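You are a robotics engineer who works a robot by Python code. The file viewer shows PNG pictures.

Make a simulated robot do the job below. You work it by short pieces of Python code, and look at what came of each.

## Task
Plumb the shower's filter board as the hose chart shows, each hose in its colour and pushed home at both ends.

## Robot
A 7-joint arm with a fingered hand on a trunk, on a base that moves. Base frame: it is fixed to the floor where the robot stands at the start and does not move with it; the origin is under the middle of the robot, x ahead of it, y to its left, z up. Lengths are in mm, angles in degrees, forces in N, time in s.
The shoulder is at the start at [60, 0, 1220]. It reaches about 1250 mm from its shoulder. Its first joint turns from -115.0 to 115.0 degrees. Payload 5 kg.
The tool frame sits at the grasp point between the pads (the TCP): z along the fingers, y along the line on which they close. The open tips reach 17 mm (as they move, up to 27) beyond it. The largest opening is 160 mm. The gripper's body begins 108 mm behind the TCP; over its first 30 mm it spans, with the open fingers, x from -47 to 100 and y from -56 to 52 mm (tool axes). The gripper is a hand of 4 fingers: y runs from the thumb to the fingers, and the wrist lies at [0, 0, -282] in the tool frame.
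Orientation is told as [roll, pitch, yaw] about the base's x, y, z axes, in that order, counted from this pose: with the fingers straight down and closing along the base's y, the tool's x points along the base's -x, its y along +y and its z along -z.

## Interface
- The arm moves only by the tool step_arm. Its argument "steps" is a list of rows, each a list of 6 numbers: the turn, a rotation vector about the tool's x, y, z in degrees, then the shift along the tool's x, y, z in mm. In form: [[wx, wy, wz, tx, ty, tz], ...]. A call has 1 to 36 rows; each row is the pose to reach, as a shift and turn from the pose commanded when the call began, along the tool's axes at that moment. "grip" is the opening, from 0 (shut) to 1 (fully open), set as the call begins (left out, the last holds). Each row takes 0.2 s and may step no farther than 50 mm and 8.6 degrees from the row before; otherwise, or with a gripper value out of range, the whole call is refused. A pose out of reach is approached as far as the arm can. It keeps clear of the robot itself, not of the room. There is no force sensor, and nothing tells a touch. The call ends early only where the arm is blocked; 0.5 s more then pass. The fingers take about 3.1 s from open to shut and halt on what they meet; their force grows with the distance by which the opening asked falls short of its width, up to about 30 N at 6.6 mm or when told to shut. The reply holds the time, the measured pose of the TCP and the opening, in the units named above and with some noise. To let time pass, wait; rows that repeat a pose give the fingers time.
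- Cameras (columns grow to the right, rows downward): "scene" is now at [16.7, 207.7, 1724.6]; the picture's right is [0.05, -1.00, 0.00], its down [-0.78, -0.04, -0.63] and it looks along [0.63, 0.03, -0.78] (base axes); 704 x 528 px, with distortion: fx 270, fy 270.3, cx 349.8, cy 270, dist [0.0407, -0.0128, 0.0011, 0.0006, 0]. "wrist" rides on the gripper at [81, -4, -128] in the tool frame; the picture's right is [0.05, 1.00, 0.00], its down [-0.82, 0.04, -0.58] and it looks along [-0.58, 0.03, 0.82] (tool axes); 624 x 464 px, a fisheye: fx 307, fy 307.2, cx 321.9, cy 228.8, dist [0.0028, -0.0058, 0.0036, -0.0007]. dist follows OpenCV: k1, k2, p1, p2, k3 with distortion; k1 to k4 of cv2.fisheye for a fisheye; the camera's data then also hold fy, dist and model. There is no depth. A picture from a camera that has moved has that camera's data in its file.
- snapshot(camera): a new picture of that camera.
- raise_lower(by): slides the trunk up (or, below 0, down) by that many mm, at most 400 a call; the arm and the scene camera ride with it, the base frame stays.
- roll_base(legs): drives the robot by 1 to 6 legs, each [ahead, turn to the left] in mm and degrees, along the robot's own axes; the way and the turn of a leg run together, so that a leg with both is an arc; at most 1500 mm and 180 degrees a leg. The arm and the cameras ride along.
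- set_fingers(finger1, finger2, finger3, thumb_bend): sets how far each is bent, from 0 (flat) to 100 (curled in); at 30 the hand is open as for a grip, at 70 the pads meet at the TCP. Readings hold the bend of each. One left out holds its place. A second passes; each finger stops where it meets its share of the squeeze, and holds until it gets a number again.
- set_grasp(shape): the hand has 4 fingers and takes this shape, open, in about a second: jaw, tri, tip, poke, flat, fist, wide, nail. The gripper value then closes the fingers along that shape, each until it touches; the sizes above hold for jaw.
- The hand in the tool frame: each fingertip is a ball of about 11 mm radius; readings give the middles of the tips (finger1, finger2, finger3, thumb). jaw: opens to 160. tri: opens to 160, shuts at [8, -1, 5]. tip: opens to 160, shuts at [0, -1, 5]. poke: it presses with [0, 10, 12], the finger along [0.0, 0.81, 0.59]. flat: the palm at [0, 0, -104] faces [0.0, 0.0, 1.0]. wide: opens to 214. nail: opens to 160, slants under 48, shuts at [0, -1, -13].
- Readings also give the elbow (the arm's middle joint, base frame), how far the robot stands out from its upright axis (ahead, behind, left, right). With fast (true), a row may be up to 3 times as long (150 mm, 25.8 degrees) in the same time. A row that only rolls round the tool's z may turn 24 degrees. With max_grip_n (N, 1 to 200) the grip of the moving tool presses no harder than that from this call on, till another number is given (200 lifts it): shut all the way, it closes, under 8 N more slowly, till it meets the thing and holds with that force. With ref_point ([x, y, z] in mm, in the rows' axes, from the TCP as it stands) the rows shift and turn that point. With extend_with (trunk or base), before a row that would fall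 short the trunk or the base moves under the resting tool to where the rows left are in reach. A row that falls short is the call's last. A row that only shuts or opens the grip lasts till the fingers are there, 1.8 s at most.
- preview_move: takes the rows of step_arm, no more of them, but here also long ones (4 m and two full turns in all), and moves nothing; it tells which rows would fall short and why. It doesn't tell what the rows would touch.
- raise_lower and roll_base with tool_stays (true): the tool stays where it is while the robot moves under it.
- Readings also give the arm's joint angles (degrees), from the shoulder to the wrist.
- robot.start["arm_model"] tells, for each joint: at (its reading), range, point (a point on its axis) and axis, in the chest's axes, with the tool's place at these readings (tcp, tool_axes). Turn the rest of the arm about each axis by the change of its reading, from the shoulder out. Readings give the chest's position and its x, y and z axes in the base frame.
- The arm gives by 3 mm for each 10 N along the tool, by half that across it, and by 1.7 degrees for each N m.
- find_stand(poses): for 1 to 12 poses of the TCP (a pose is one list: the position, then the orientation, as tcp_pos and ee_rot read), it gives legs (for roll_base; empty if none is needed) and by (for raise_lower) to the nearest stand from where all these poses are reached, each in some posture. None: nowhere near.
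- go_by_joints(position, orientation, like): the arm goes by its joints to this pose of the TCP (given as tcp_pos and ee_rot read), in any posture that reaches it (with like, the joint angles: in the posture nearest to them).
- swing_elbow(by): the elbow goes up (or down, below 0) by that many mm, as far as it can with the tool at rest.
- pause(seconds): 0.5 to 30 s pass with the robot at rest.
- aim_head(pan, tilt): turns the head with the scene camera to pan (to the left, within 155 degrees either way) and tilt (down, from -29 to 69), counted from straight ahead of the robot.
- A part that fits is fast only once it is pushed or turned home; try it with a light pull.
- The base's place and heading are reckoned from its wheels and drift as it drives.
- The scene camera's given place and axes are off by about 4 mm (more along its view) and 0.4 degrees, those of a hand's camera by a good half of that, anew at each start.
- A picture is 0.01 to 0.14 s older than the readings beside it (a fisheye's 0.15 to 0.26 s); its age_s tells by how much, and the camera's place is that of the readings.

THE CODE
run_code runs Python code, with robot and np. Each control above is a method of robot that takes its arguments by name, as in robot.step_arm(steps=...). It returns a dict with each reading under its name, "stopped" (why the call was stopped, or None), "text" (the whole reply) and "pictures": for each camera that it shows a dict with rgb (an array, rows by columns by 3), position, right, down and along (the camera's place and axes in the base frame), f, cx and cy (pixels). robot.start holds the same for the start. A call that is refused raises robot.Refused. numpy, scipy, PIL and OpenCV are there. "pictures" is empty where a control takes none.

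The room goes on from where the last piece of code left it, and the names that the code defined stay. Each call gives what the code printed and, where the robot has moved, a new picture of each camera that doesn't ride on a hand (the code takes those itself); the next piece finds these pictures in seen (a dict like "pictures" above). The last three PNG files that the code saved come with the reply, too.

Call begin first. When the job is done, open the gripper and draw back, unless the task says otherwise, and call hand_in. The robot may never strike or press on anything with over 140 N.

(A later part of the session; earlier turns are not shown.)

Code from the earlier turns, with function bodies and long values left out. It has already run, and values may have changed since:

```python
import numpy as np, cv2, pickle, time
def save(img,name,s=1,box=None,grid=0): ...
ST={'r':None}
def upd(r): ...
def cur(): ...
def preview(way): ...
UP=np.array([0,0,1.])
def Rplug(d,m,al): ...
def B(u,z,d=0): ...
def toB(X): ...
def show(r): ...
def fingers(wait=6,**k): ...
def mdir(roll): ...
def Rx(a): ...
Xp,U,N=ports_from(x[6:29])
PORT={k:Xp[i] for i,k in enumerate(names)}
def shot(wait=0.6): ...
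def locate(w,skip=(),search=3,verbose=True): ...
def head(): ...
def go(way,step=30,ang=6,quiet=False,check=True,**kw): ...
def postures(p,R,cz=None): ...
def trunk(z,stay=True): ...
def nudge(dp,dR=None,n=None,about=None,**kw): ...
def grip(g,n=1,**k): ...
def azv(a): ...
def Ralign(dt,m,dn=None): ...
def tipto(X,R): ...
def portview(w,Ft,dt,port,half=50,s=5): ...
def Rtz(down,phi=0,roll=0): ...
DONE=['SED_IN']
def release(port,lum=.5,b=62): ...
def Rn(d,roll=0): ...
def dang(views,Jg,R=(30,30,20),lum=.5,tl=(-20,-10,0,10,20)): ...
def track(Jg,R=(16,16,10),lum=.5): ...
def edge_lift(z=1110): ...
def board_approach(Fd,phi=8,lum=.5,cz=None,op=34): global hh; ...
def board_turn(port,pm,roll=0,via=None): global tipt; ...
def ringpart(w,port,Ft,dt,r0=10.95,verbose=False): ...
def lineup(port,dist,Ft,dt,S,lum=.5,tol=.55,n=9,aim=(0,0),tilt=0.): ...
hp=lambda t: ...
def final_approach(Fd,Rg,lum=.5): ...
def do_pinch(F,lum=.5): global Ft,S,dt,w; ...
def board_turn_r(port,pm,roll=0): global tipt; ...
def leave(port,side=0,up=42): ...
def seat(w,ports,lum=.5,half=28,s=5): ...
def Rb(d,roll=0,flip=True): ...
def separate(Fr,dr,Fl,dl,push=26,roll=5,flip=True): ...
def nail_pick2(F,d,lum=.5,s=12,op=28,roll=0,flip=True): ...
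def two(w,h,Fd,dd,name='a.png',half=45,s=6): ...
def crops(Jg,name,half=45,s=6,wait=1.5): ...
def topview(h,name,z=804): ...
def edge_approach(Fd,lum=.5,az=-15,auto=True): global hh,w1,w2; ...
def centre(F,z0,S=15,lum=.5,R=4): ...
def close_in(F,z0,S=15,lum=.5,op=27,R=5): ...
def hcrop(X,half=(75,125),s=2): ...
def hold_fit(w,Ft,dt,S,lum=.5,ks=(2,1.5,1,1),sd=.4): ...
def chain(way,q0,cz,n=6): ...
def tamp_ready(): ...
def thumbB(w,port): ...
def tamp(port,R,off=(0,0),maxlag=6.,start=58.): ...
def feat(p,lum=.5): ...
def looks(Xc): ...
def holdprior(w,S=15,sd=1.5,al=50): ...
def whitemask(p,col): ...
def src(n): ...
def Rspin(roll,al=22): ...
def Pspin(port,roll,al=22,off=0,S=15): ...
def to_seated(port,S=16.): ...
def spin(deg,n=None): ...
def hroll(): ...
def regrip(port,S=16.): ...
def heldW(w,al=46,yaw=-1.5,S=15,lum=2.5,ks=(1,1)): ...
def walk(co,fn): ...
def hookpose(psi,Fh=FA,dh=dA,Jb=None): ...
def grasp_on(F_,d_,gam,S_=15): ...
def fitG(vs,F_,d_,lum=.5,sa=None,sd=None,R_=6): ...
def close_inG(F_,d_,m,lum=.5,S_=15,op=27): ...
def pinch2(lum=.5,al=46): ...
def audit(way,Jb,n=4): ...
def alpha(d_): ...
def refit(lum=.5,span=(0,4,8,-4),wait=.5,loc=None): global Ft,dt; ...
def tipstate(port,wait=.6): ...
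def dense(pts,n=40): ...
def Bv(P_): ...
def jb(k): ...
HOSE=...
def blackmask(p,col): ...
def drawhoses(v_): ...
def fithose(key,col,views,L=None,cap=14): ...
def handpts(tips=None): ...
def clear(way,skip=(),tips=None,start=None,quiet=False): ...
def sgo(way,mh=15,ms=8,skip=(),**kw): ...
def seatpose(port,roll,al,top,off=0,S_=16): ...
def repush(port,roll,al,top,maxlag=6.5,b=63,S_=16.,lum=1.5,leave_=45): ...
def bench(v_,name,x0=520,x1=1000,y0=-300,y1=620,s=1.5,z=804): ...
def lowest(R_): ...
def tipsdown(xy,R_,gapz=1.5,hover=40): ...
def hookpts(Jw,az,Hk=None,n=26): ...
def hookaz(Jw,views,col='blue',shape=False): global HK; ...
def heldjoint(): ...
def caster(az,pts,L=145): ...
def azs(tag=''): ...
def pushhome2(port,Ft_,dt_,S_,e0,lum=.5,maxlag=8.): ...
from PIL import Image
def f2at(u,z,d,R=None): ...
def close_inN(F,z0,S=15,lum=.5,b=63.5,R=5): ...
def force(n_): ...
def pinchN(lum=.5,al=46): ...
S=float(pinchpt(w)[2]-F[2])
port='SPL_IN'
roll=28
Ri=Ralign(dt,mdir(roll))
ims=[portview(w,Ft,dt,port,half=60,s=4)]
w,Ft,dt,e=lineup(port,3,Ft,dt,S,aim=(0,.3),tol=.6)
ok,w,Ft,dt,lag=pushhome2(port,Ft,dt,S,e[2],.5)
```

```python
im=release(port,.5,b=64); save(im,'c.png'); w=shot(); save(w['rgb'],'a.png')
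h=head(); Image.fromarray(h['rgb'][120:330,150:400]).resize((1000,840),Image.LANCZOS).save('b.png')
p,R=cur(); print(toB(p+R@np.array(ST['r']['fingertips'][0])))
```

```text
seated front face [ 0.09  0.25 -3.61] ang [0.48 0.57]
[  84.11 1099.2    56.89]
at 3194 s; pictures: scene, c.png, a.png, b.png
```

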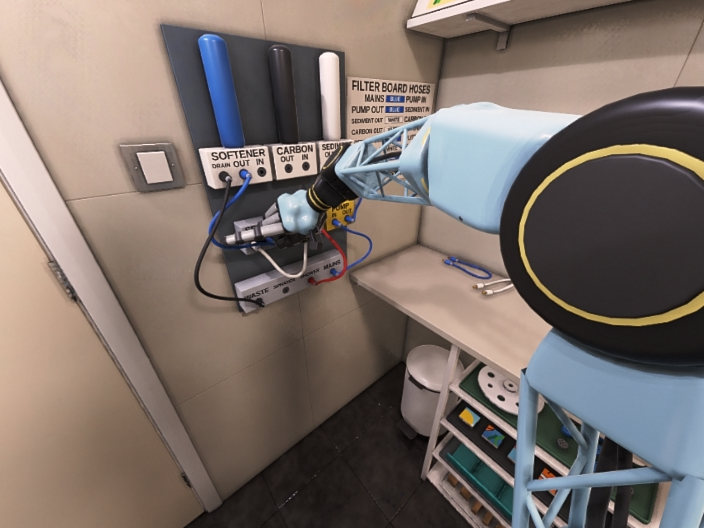

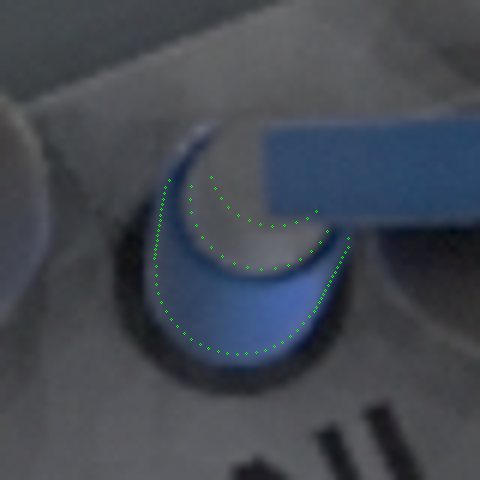

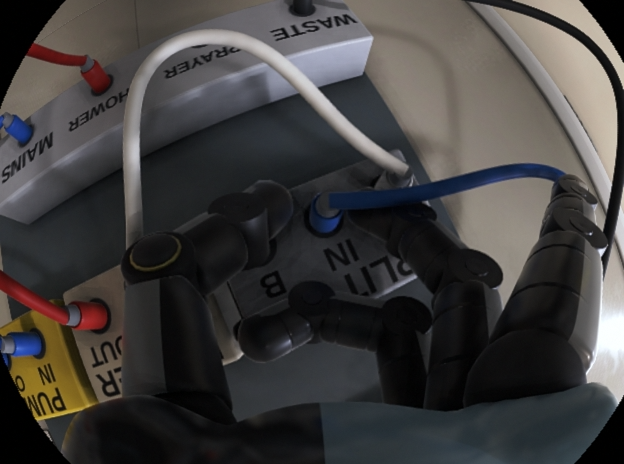

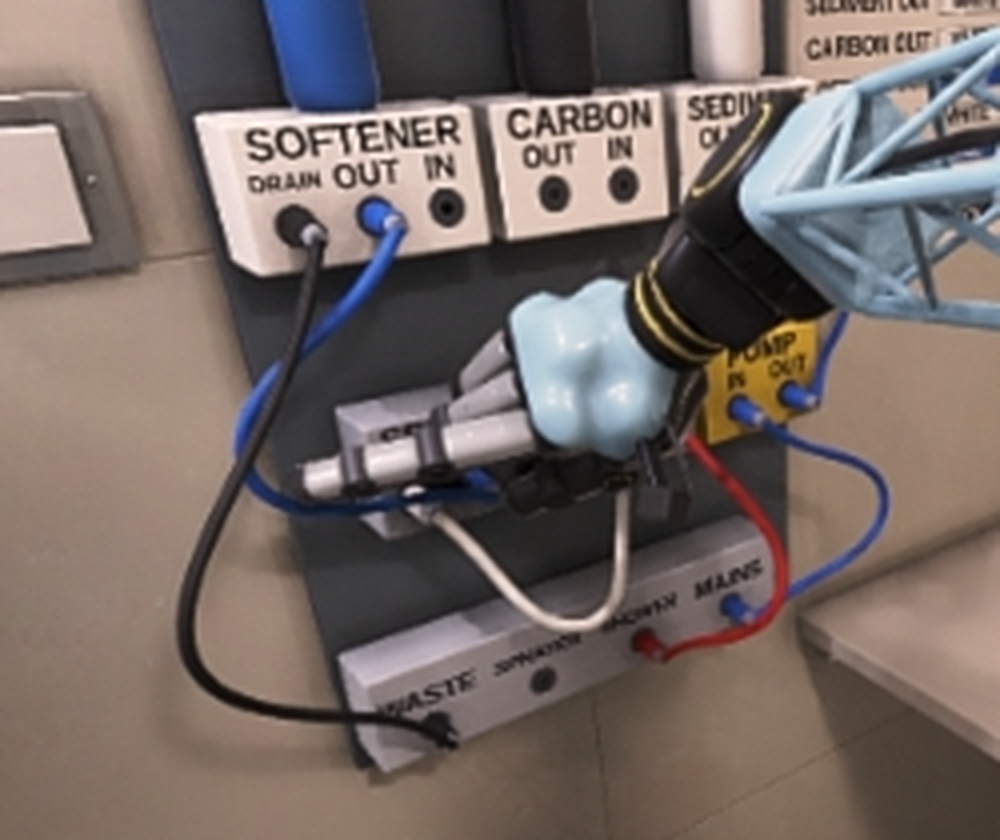

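```python
nudge(mdir(roll)*26,n=5); nudge(-N*45+UP*12+U*10,n=5)
go([(B(260,1150,130),Rtz(42,15,10))],step=15,quiet=True)
w=locate(shot(1),skip=DONE); h=head()
save(seat(w,['SPL_A','SPL_IN','HEAT_IN']),'c.png'); save(w['rgb'],'a.png'); Image.fromarray(h['rgb'][120:330,150:400]).resize((1000,840),Image.LANCZOS).save('b.png')
```

```text
ports 1 corr [-0.27  0.03  0.13  0.01  0.01  0.01] res 0.006
SPL_A front face [-0.   0.1 -1.3] ang [1.1 0.8] view angle 34
SPL_IN front face [-0.3  0.2 -0.3] ang [0.4 1.1] view angle 29
HEAT_IN front face [-0.1  0.1 -0.6] ang [0.1 1.3] view angle 24
at 3200 s; pictures: scene, c.png, a.png, b.png
```

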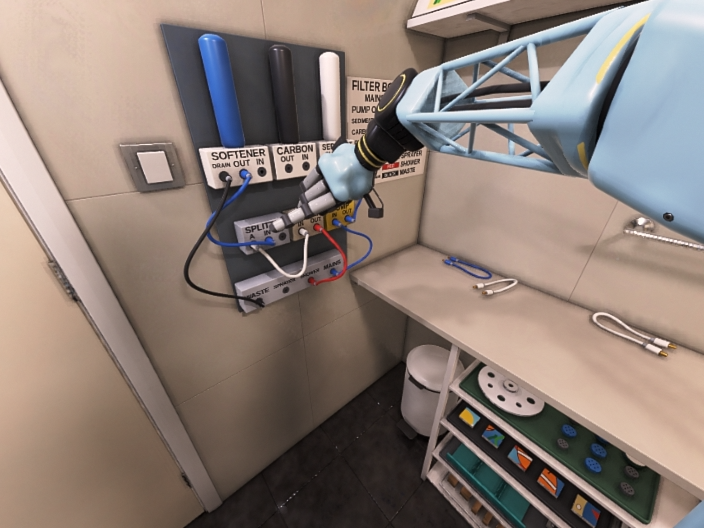

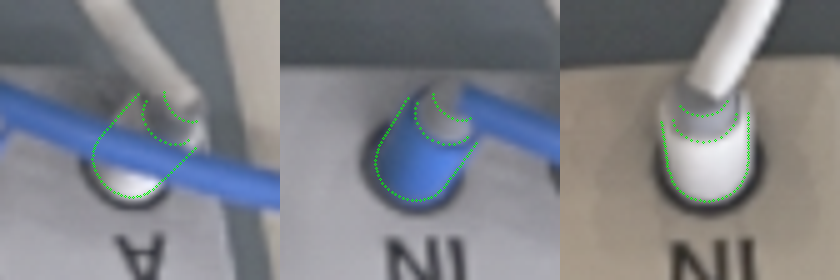

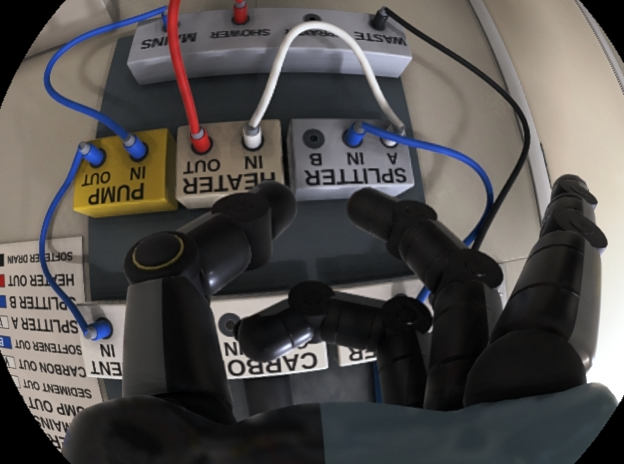

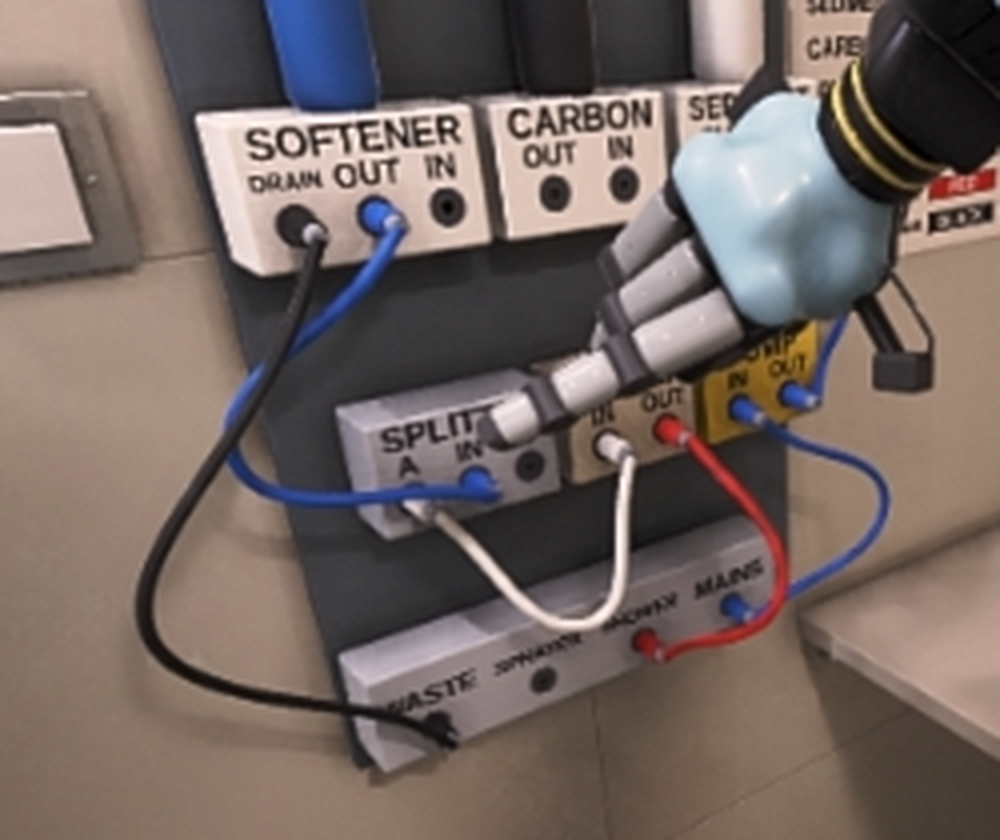

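```python
HOSE['blue2']=np.array([[166,1220,32],[135,1183,25],[95,1155,18],[62,1120,15],[75,1078,18],[115,1062,25],[157,1061,30],[197,1050,32.]])
fithose('blue2','blue',[w,h]); fithose('white','white',[w,h]); fithose('black','black',[w,h])
TH=[[30,126,-16],[0.6,15.1,5.4],[-30.5,-25.2,-52.8],[-0.7,-17.1,2.5]]; TF=[[30,126,-16],[0.6,15.1,5.4],[-30,126,-16],[-0.7,-17.1,2.5]]
for port_ in ('SPRAYER','SPL_B'):
    for roll in (-90,-75,-60,-45,-30,-15,0,15,30,45,60,75,90):
        R_=Ralign(dt,mdir(roll)); a_=(tipto(PORT[port_]-N*20,R_),R_); b_=(tipto(PORT[port_]+N*14,R_),R_)
        print(port_,roll,end=' '); clear([b_],start=a_,tips=TH)
        if port_=='SPL_B': print('      flat',end=' '); clear([b_],start=a_,tips=TF)
```

```text
blue2 [[166.0, 1220.0, 32.0], [138.0, 1195.0, 32.0], [104.0, 1167.0, 41.0], [69.0, 1147.0, 22.0], [60.0, 1101.0, 31.0], [112.0, 1065.0, 9.0], [148.0, 1076.0, 51.0], [197.0, 1050.0, 32.0]] len 366
white [[156.0, 1050.0, 32.0], [183.0, 1005.0, 45.0], [211.0, 966.0, 65.0], [258.0, 969.0, 65.0], [274.0, 1010.0, 46.0], [296.0, 1050.0, 32.0]] len 253
black [[123.0, 1220.0, 32.0], [70.0, 1139.0, 39.0], [-13.0, 1044.0, 49.0], [61.0, 955.0, 39.0], [138.0, 880.0, 32.0]] len 454
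SPRAYER -90   leg 0 (9, 'f3', 'plug WASTE', [165.0, 892.0, 24.0]) (2, 'thumb', 'bot', [221.0, 898.0, 15.0])
SPRAYER -75   leg 0 (6, 'f3', 'plug WASTE', [159.0, 864.0, 26.0]) (2, 'thumb', 'bot', [226.0, 898.0, 15.0])
SPRAYER -60   leg 0 (-10, 'f3', 'black', [143.0, 877.0, 36.0]) (2, 'thumb', 'bot', [230.0, 897.0, 15.0])
SPRAYER -45   leg 0 (-6, 'thumb', 'white', [212.0, 954.0, 64.0]) (2, 'thumb', 'bot', [234.0, 894.0, 15.0])
SPRAYER -30   leg 0 (-13, 'thumb', 'white', [226.0, 960.0, 70.0]) (2, 'thumb', 'bot', [238.0, 891.0, 15.0])
SPRAYER -15   leg 0 (-10, 'thumb', 'white', [247.0, 957.0, 70.0]) (2, 'thumb', 'bot', [240.0, 887.0, 15.0])
SPRAYER 0   leg 0 (-1, 'f3', 'white', [181.0, 981.0, 64.0]) (2, 'thumb', 'bot', [242.0, 882.0, 15.0])
SPRAYER 15   leg 0 (-12, 'f3', 'white', [204.0, 973.0, 58.0]) (2, 'thumb', 'bot', [242.0, 877.0, 15.0])
SPRAYER 30   leg 0 (-11, 'f3', 'white', [225.0, 967.0, 68.0]) (2, 'thumb', 'bot', [240.0, 873.0, 15.0])
SPRAYER 45   leg 0 (-25, 'palm', 'red', [329.0, 984.0, 142.0]) (2, 'thumb', 'bot', [238.0, 869.0, 15.0])
SPRAYER 60   leg 0 (-46, 'palm', 'red', [339.0, 945.0, 129.0]) (2, 'thumb', 'bot', [235.0, 865.0, 15.0])
SPRAYER 75   leg 0 (-36, 'palm', 'red', [337.0, 909.0, 115.0]) (2, 'thumb', 'bot', [231.0, 863.0, 15.0])
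SPRAYER 90   leg 0 (-10, 'palm', 'red', [341.0, 879.0, 115.0]) (2, 'thumb', 'bot', [226.0, 862.0, 15.0])
SPL_B -90   leg 0 (-12, 'f3', 'white', [178.0, 1018.0, 43.0]) (2, 'thumb', 'mid', [234.0, 1068.0, 15.0])
      flat   leg 0 (-8, 'f2', 'white', [197.0, 993.0, 53.0]) (-2, 'f3', 'bot', [205.0, 923.0, 10.0])
SPL_B -75   leg 0 (-12, 'f3', 'white', [167.0, 1024.0, 37.0]) (2, 'thumb', 'mid', [239.0, 1068.0, 15.0])
      flat   leg 0 (-8, 'f2', 'white', [184.0, 1006.0, 53.0]) (-1, 'f3', 'bot', [173.0, 936.0, 10.0])
SPL_B -60   leg 0 (-12, 'f3', 'white', [156.0, 1047.0, 36.0]) (2, 'thumb', 'mid', [243.0, 1067.0, 15.0])
      flat   leg 0 (-6, 'f2', 'white', [183.0, 1022.0, 46.0]) (2, 'thumb', 'mid', [243.0, 1067.0, 15.0])
SPL_B -45   leg 0 (-14, 'f3', 'blue2', [152.0, 1074.0, 51.0]) (2, 'thumb', 'mid', [247.0, 1064.0, 15.0])
      flat   leg 0 (-3, 'f2', 'plug SPL_IN', [196.0, 1034.0, 33.0]) (2, 'thumb', 'mid', [247.0, 1064.0, 15.0])
SPL_B -30   leg 0 (-11, 'f2', 'plug SPL_IN', [193.0, 1045.0, 33.0]) (2, 'thumb', 'mid', [251.0, 1061.0, 15.0])
      flat   leg 0 (-11, 'f2', 'plug SPL_IN', [193.0, 1045.0, 33.0]) (2, 'thumb', 'mid', [251.0, 1061.0, 15.0])
SPL_B -15   leg 0 (-15, 'f2', 'plug SPL_IN', [201.0, 1051.0, 26.0]) (2, 'thumb', 'mid', [253.0, 1057.0, 15.0])
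      flat   leg 0 (-15, 'f2', 'plug SPL_IN', [201.0, 1051.0, 26.0]) (2, 'thumb', 'mid', [253.0, 1057.0, 15.0])
SPL_B 0   leg 0 (-8, 'f2', 'plug SPL_IN', [202.0, 1060.0, 26.0]) (2, 'thumb', 'mid', [255.0, 1052.0, 15.0])
      flat   leg 0 (-8, 'f2', 'plug SPL_IN', [202.0, 1060.0, 26.0]) (2, 'thumb', 'mid', [255.0, 1052.0, 15.0])
SPL_B 15   leg 0 (1, 'f2', 'plug SPL_IN', [214.0, 1060.0, 21.0]) (2, 'thumb', 'mid', [255.0, 1047.0, 15.0])
      flat   leg 0 (1, 'f2', 'plug SPL_IN', [214.0, 1060.0, 21.0]) (2, 'thumb', 'mid', [255.0, 1047.0, 15.0])
SPL_B 30   leg 0 (-6, 'thumb', 'plug HEAT_IN', [284.0, 1052.0, 34.0]) (2, 'thumb', 'mid', [253.0, 1043.0, 15.0])
      flat   leg 0 (-6, 'thumb', 'plug HEAT_IN', [284.0, 1052.0, 34.0]) (2, 'thumb', 'mid', [253.0, 1043.0, 15.0])
SPL_B 45   leg 0 (-11, 'thumb', 'white', [283.0, 1040.0, 34.0]) (2, 'thumb', 'mid', [251.0, 1039.0, 15.0])
      flat   leg 0 (-11, 'thumb', 'white', [283.0, 1040.0, 34.0]) (2, 'thumb', 'mid', [251.0, 1039.0, 15.0])
SPL_B 60   leg 0 (-13, 'thumb', 'white', [278.0, 1028.0, 42.0]) (2, 'thumb', 'mid', [248.0, 1035.0, 15.0])
      flat   leg 0 (-13, 'thumb', 'white', [278.0, 1028.0, 42.0]) (2, 'thumb', 'mid', [248.0, 1035.0, 15.0])
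SPL_B 75   leg 0 (-16, 'f3', 'plug HEAT_IN', [296.0, 1053.0, 24.0]) (2, 'thumb', 'mid', [244.0, 1033.0, 15.0])
      flat   leg 0 (-12, 'thumb', 'white', [282.0, 1016.0, 42.0]) (2, 'thumb', 'mid', [244.0, 1033.0, 15.0])
SPL_B 90   leg 0 (-20, 'palm', 'red', [354.0, 1049.0, 115.0]) (2, 'thumb', 'mid', [239.0, 1032.0, 15.0])
      flat   leg 0 (-20, 'palm', 'red', [354.0, 1049.0, 115.0]) (2, 'thumb', 'mid', [239.0, 1032.0, 15.0])
at 3200 s; pictures: none, as the robot has not moved
```

```python
go([(B(290,1120,170),Rtz(42,5,0))],step=20,quiet=True)
trunk(660); print(ST['r']['joint angles'])
for roll in (0,-30,-60,-80):
    R_=Ralign(dt,mdir(roll)); R0_=Ralign(dt,mdir(0))
    way=[(B(290,1000,200),R0_),(B(260,890,150),Ralign(dt,mdir(roll/2))),(tipto(PORT['SPRAYER']-N*60,R_),R_),(tipto(PORT['SPRAYER']+N*14,R_),R_)]
    print(roll,preview(way)[:200])
    print([np.round(q,0).tolist() for q in postures(*way[-1])][:3])
```

```text
t 3203.6 pos [ 322.5  406.4 1122.8] rot [  0.  -48.1  90.4] open 141.4 q [ -13.6   -6.7   -0.9   83.2   26.7   63.1 -126. ] elbow [  92.7 -174.7 1159.5] chestz 659.7 stop None
[-13.6, -6.7, -0.9, 83.2, 26.7, 63.1, -126.0]
0 would fall short: row 1 (row 1: the arm would meet the robot's body; short by 17.0 mm and 1.0 degrees; another posture of the arm reaches the last pose; with extend_with the robot looks for a place fr
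[[-49.0, 7.0, -22.0, 95.0, 17.0, 39.0, -115.0], [-91.0, 42.0, -101.0, 95.0, -106.0, -69.0, 31.0], [28.0, 15.0, 68.0, 95.0, 164.0, -39.0, 90.0]]
-30 would fall short: row 1, 2 (row 1: the arm would meet the robot's body; short by 17.0 mm and 1.0 degrees; another posture of the arm reaches the last pose; with extend_with the robot looks for a place
[[-69.0, 7.0, -33.0, 100.0, -32.0, 34.0, -85.0], [-53.0, 6.0, -14.0, 100.0, 143.0, -35.0, 98.0], [-106.0, 31.0, -92.0, 100.0, 31.0, 34.0, -135.0]]
-60 would fall short: row 1, 2, 3 (row 1: the arm would meet the robot's body; short by 17.0 mm and 1.0 degrees; another posture of the arm reaches the last pose; with extend_with the robot looks for a pl
[[-82.0, 11.0, -38.0, 106.0, -76.0, 42.0, -59.0], [-73.0, 10.0, -28.0, 106.0, 102.0, -44.0, 121.0], [-112.0, 37.0, -90.0, 106.0, -20.0, 19.0, -99.0]]
-80 would fall short: row 1, 2, 3, 4 (row 1: the arm would meet the robot's body; short by 17.0 mm and 1.0 degrees; another posture of the arm reaches the last pose; with extend_with the robot looks for a
[[-83.0, 16.0, -37.0, 111.0, -97.0, 52.0, -50.0], [-82.0, 15.0, -36.0, 111.0, 83.0, -52.0, 130.0], [-111.0, 57.0, -97.0, 111.0, -18.0, 8.0, -101.0]]
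at 3204 s; pictures: scene
```

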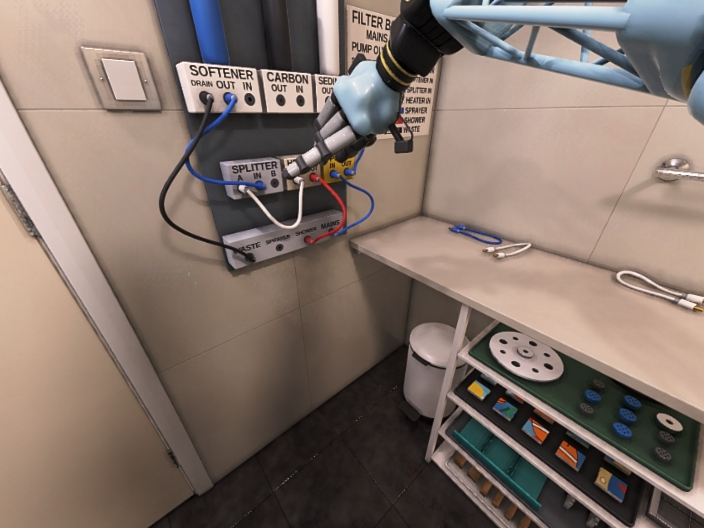

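```python
go([(B(330,1250,190),Rtz(45,0,0))],step=20,quiet=True); trunk(960)
h=head(); bench(h,'a.png',x0=650,x1=1000,y0=-300,y1=520,s=2)
save(h['rgb'],'b.png',2)
```

```text
t 3210.4 pos [ 361.   382.1 1246.4] rot [  0.  -44.9  85.7] open 141.4 q [ -13.3   -9.3   -3.4  106.3   28.9   46.3 -133.9] elbow [  81.1 -194.7 1458.3] chestz 961.2 stop None
at 3210 s; pictures: scene, a.png, b.png
```

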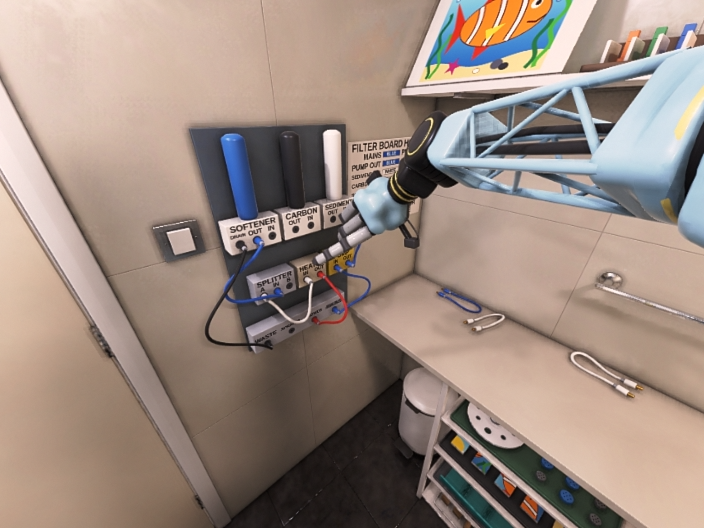

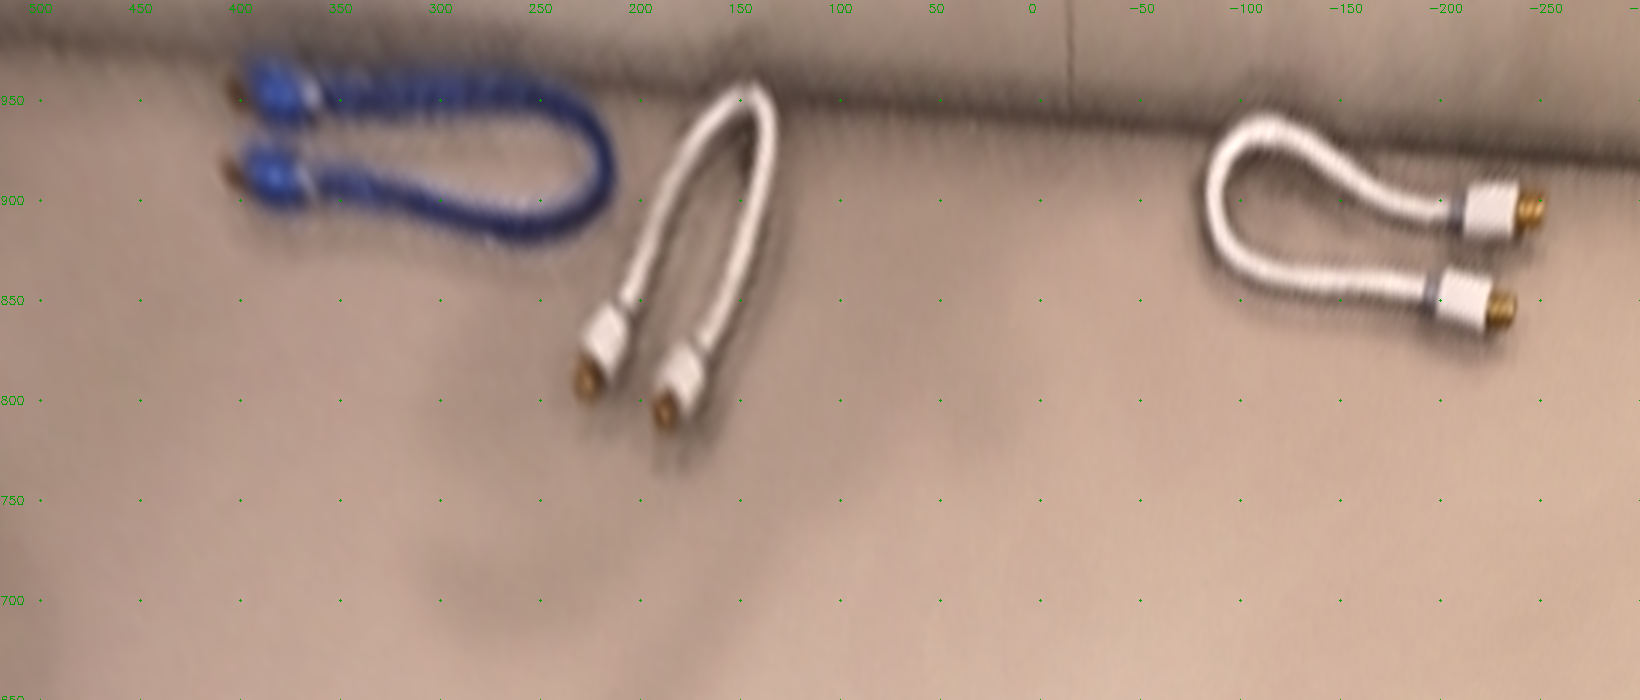

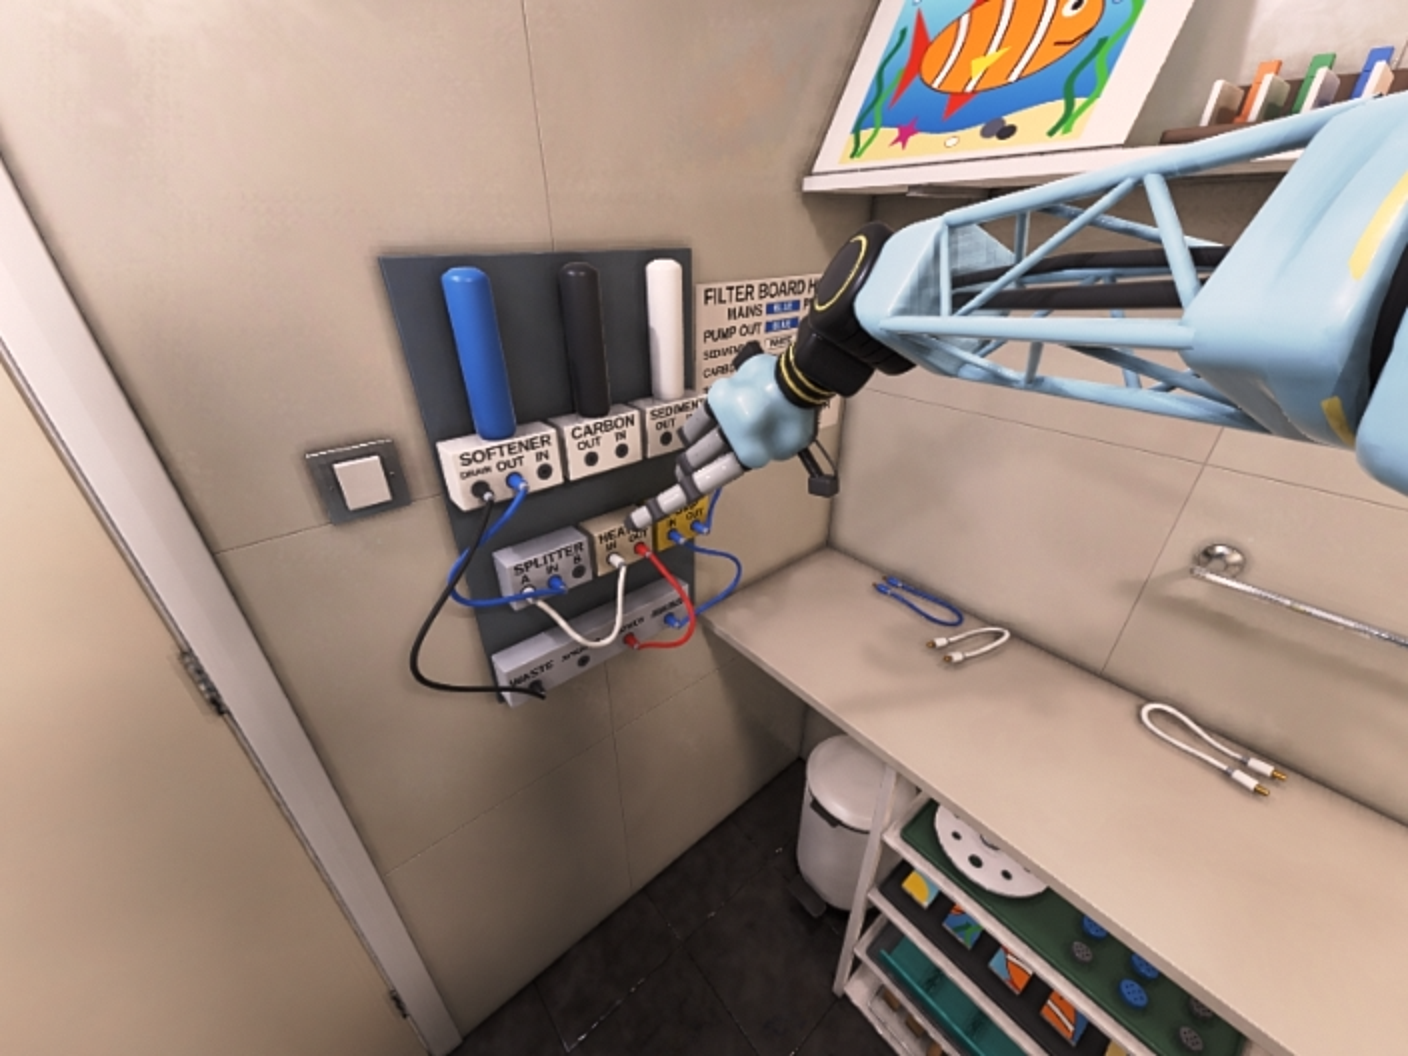

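```python
upd(robot.set_grasp(shape='tip')); grip(0,3,max_grip_n=10); upd(robot.pause(seconds=1.5)); fingers(finger1=0,finger3=0); fingers(finger1=0,finger3=0); show(ST['r'])
SWIVEL[0]=False
e_=azv(-4)
for rr in (-6,6):
    Rd=Rplug(e_,UP,68)@Rx(rr); print(rr,lowest(Rd).round(1))
print(Rd.round(2))
```

```text
fingers 127.9 [0.0, 70.0, 0.0, 70.0] [[30.1, 129.4, -18.8], [0.1, 8.7, 5.7], [-29.1, 125.6, -16.4], [0.0, -9.1, 4.2]]
-6 [  7.6 -15.5  27.2 -15.8]
6 [-17.5 -17.1   2.9 -14. ]
[[-0.92  0.11  0.36]
 [ 0.06  0.99 -0.13]
 [-0.37 -0.1  -0.92]]
at 3221 s; pictures: scene
```

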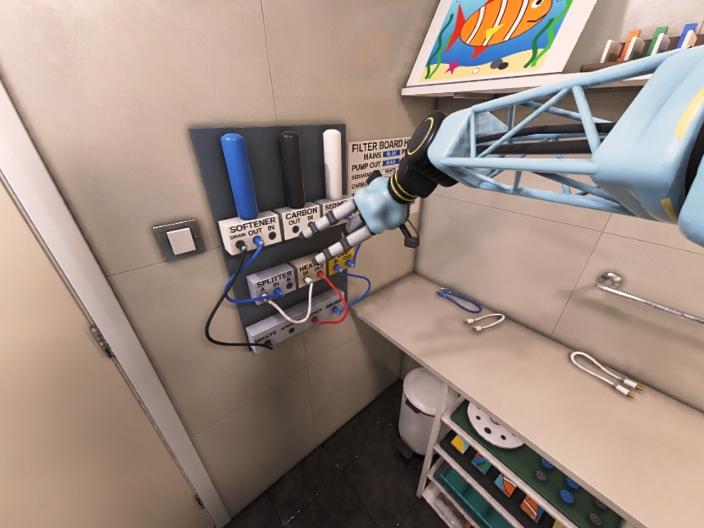

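```python
Rd=Rplug(e_,UP,68)@Rx(-6)
Rm=Rplug(azv(45),UP,58)
way=[(B(470,1150,260),Rm),(np.array([720,240,960.]),Rd),(np.array([860,255,890.]),Rd)]
print(clear(way[:2],quiet=True)); print(preview(way+[(np.array([918,255,817.]),Rd)]))
go(way,quiet=True)
w=shot(); bench(w,'a.png',x0=750,x1=1000,y0=100,y1=450,s=3); save(w['rgb'],'b.png'); print(ST['r']['joint angles'])
```

```text
[129, 142]
every row is in reach
fingertips at the last pose, as now bent (base frame): [[887.0, 383.0, 836.0], [921.0, 264.0, 812.0], [944.0, 377.0, 856.0], [919.0, 246.0, 813.0]]
[11.7, 37.7, -4.0, 80.9, -7.3, 40.1, -51.5]
at 3227 s; pictures: scene, a.png, b.png
```

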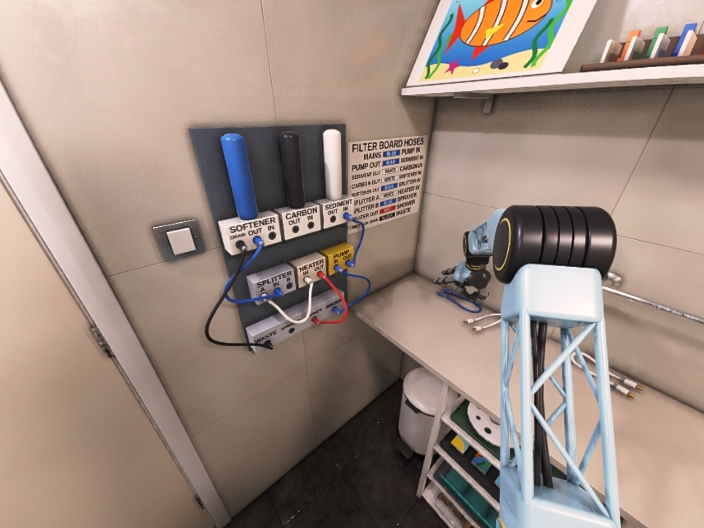

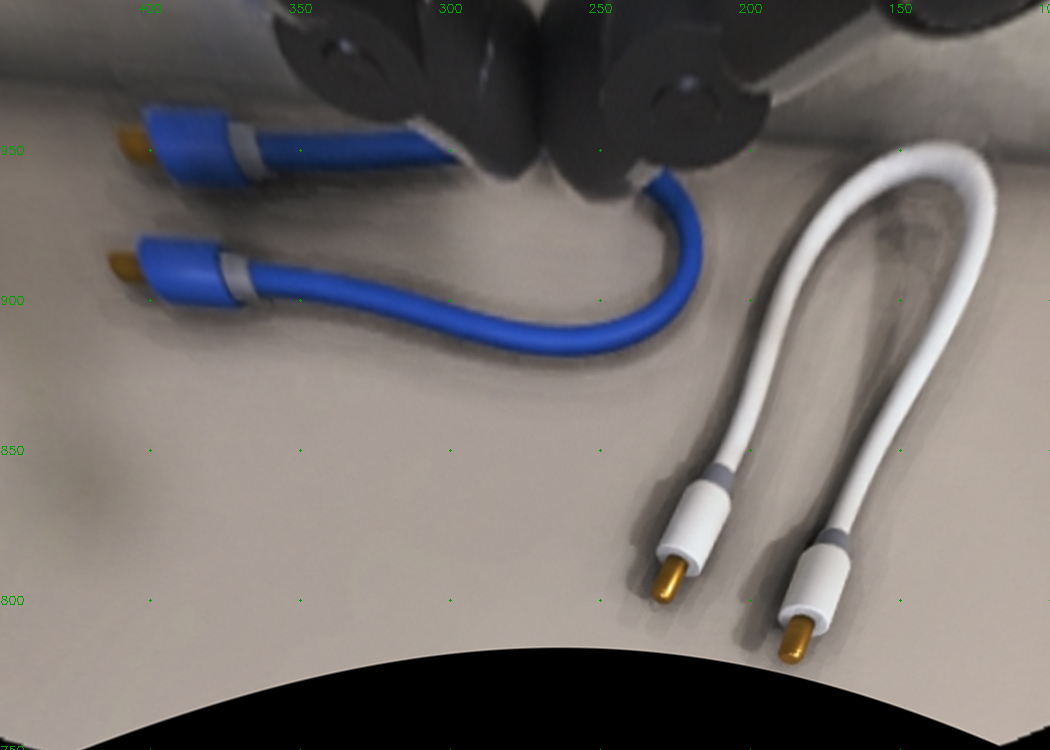

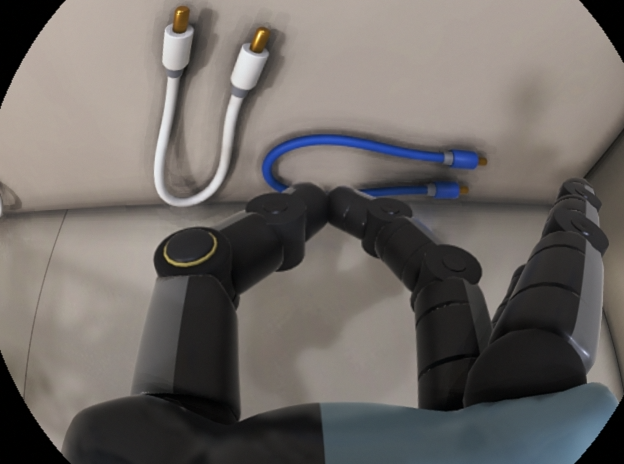

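```python
pD,w=tipsdown((912,256),Rd,gapz=2.,hover=30); im0=w['rgb']
go([(pD,Rd)],step=6,quiet=True); w=shot(); print('tip bottoms',(w['tcp'][2]+lowest(w['R'])).round(1)); im1=w['rgb']
go([(pD+[-45,-3,0],Rd)],step=6,quiet=True); w=shot()
save(np.hstack([im0,im1,w['rgb']]),'b.png'); bench(w,'a.png',x0=750,x1=1000,y0=100,y1=450,s=2)
```

```text
tip bottoms [829.7 806.  850.3 805.9]
at 3234 s; pictures: scene, b.png, a.png
```

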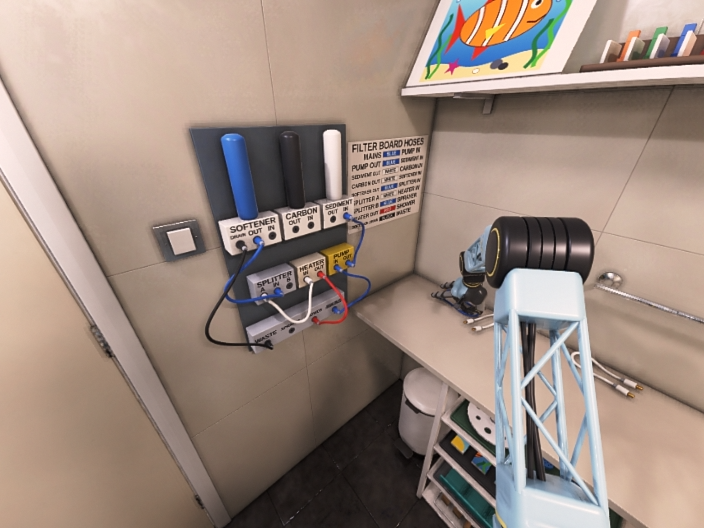

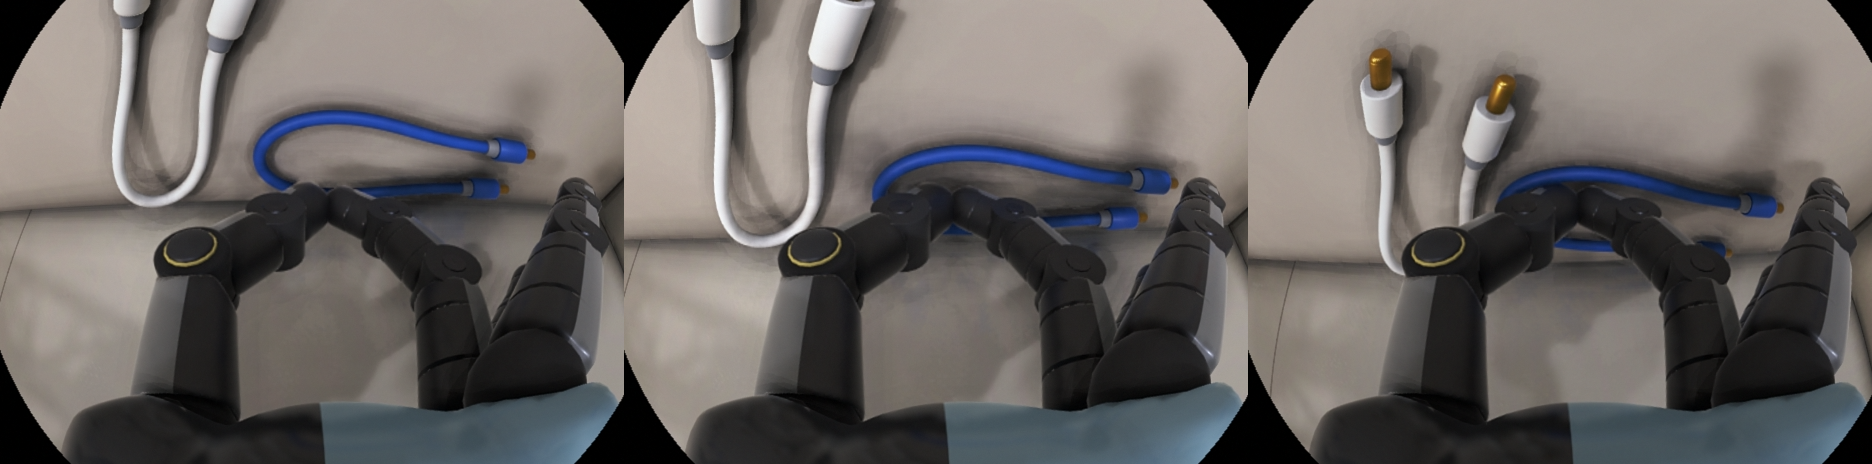

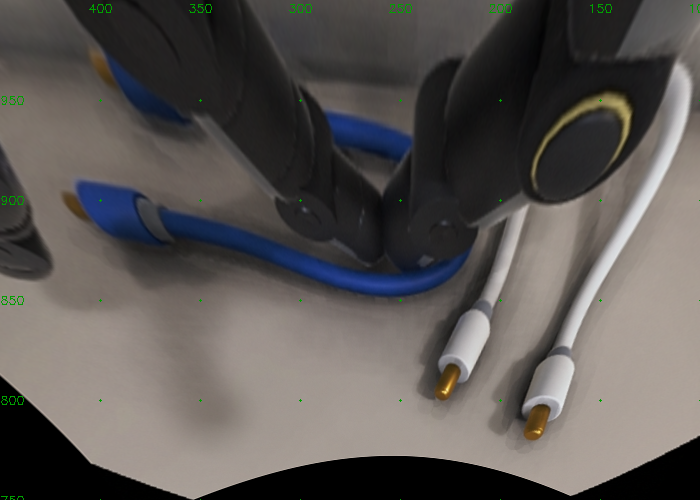

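```python
pD=pD+[0,0,-3]
def dragto(xy,R_=None,step=8):
    R_=Rd if R_ is None else R_
    c_=np.array(ST['r']['fingertips']); mid=(c_[1]+c_[3])/2
    go([(np.r_[np.array(xy,float)-(R_@mid)[:2],pD[2]],R_)],step=step,quiet=True); w_=shot(); print(xy,'tip bottoms',(w_['tcp'][2]+lowest(w_['R'])).round(1)); return w_
ims=[dragto(q)['rgb'] for q in ((845,268),(800,278),(755,275))]
save(np.hstack(ims),'b.png'); h=head(); bench(h,'a.png',x0=600,x1=1000,y0=50,y1=450,s=2)
```

```text
(845, 268) tip bottoms [827.4 804.7 848.5 805.9]
(800, 278) tip bottoms [826.2 804.6 847.  805.3]
(755, 275) tip bottoms [826.9 804.7 847.8 806.3]
at 3240 s; pictures: scene, b.png, a.png
```

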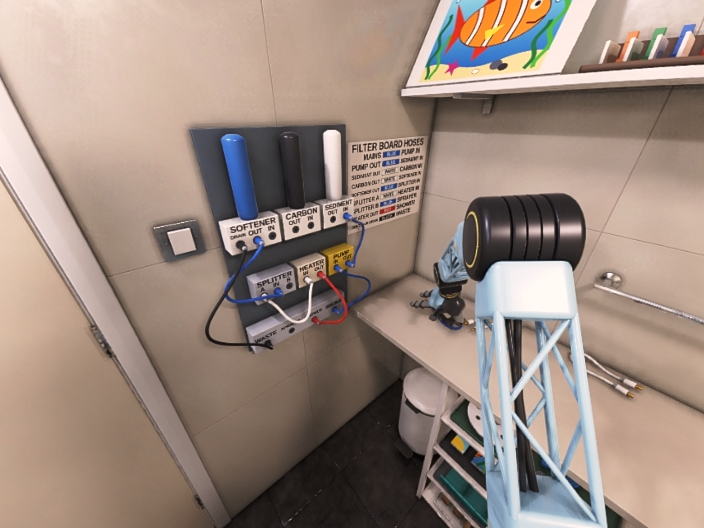

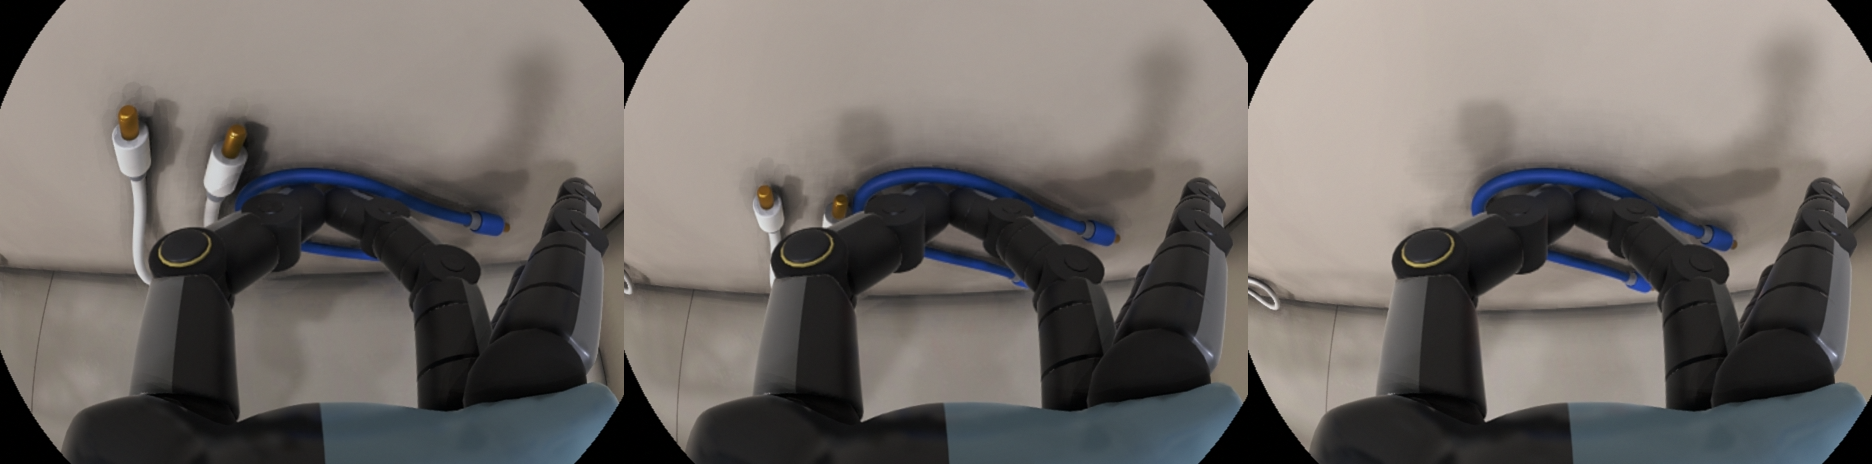

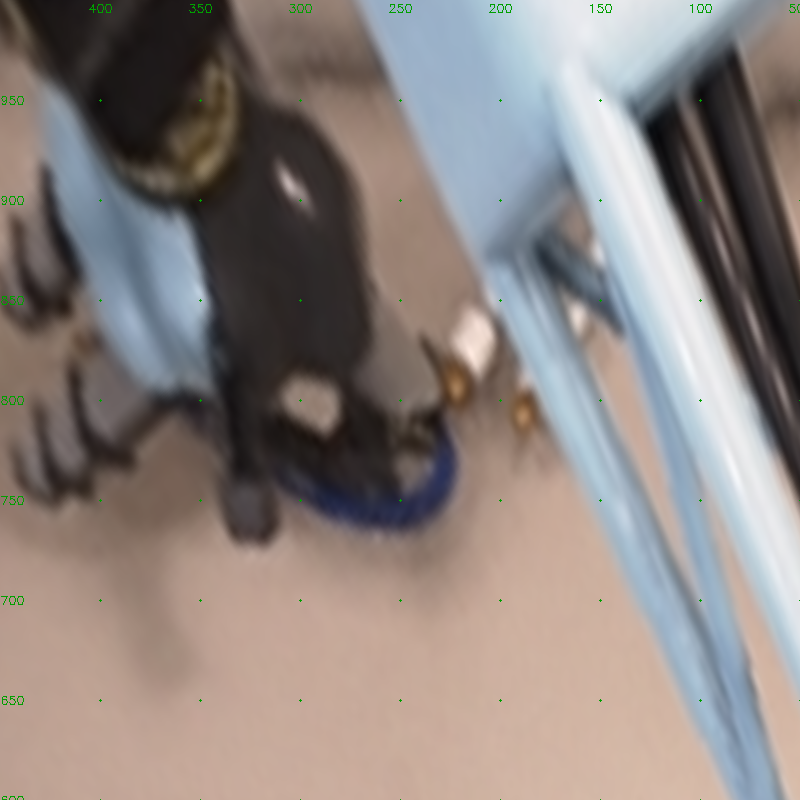

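```python
pD=pD+[0,0,2]
ims=[dragto(q)['rgb'] for q in ((705,250),(675,190),(670,110))]
save(np.hstack(ims),'b.png')
nudge([8,12,0]); nudge([0,0,40],n=3); go([(np.array([700,180,930.]),Rplug(e_,UP,80))],quiet=True)
w=shot(); bench(w,'a.png',x0=600,x1=900,y0=30,y1=400,s=3)
```

```text
(705, 250) tip bottoms [826.4 802.5 846.6 805.2]
(675, 190) tip bottoms [826.  803.4 846.3 806.2]
(670, 110) tip bottoms [822.7 802.4 843.1 805. ]
at 3253 s; pictures: scene, b.png, a.png
```

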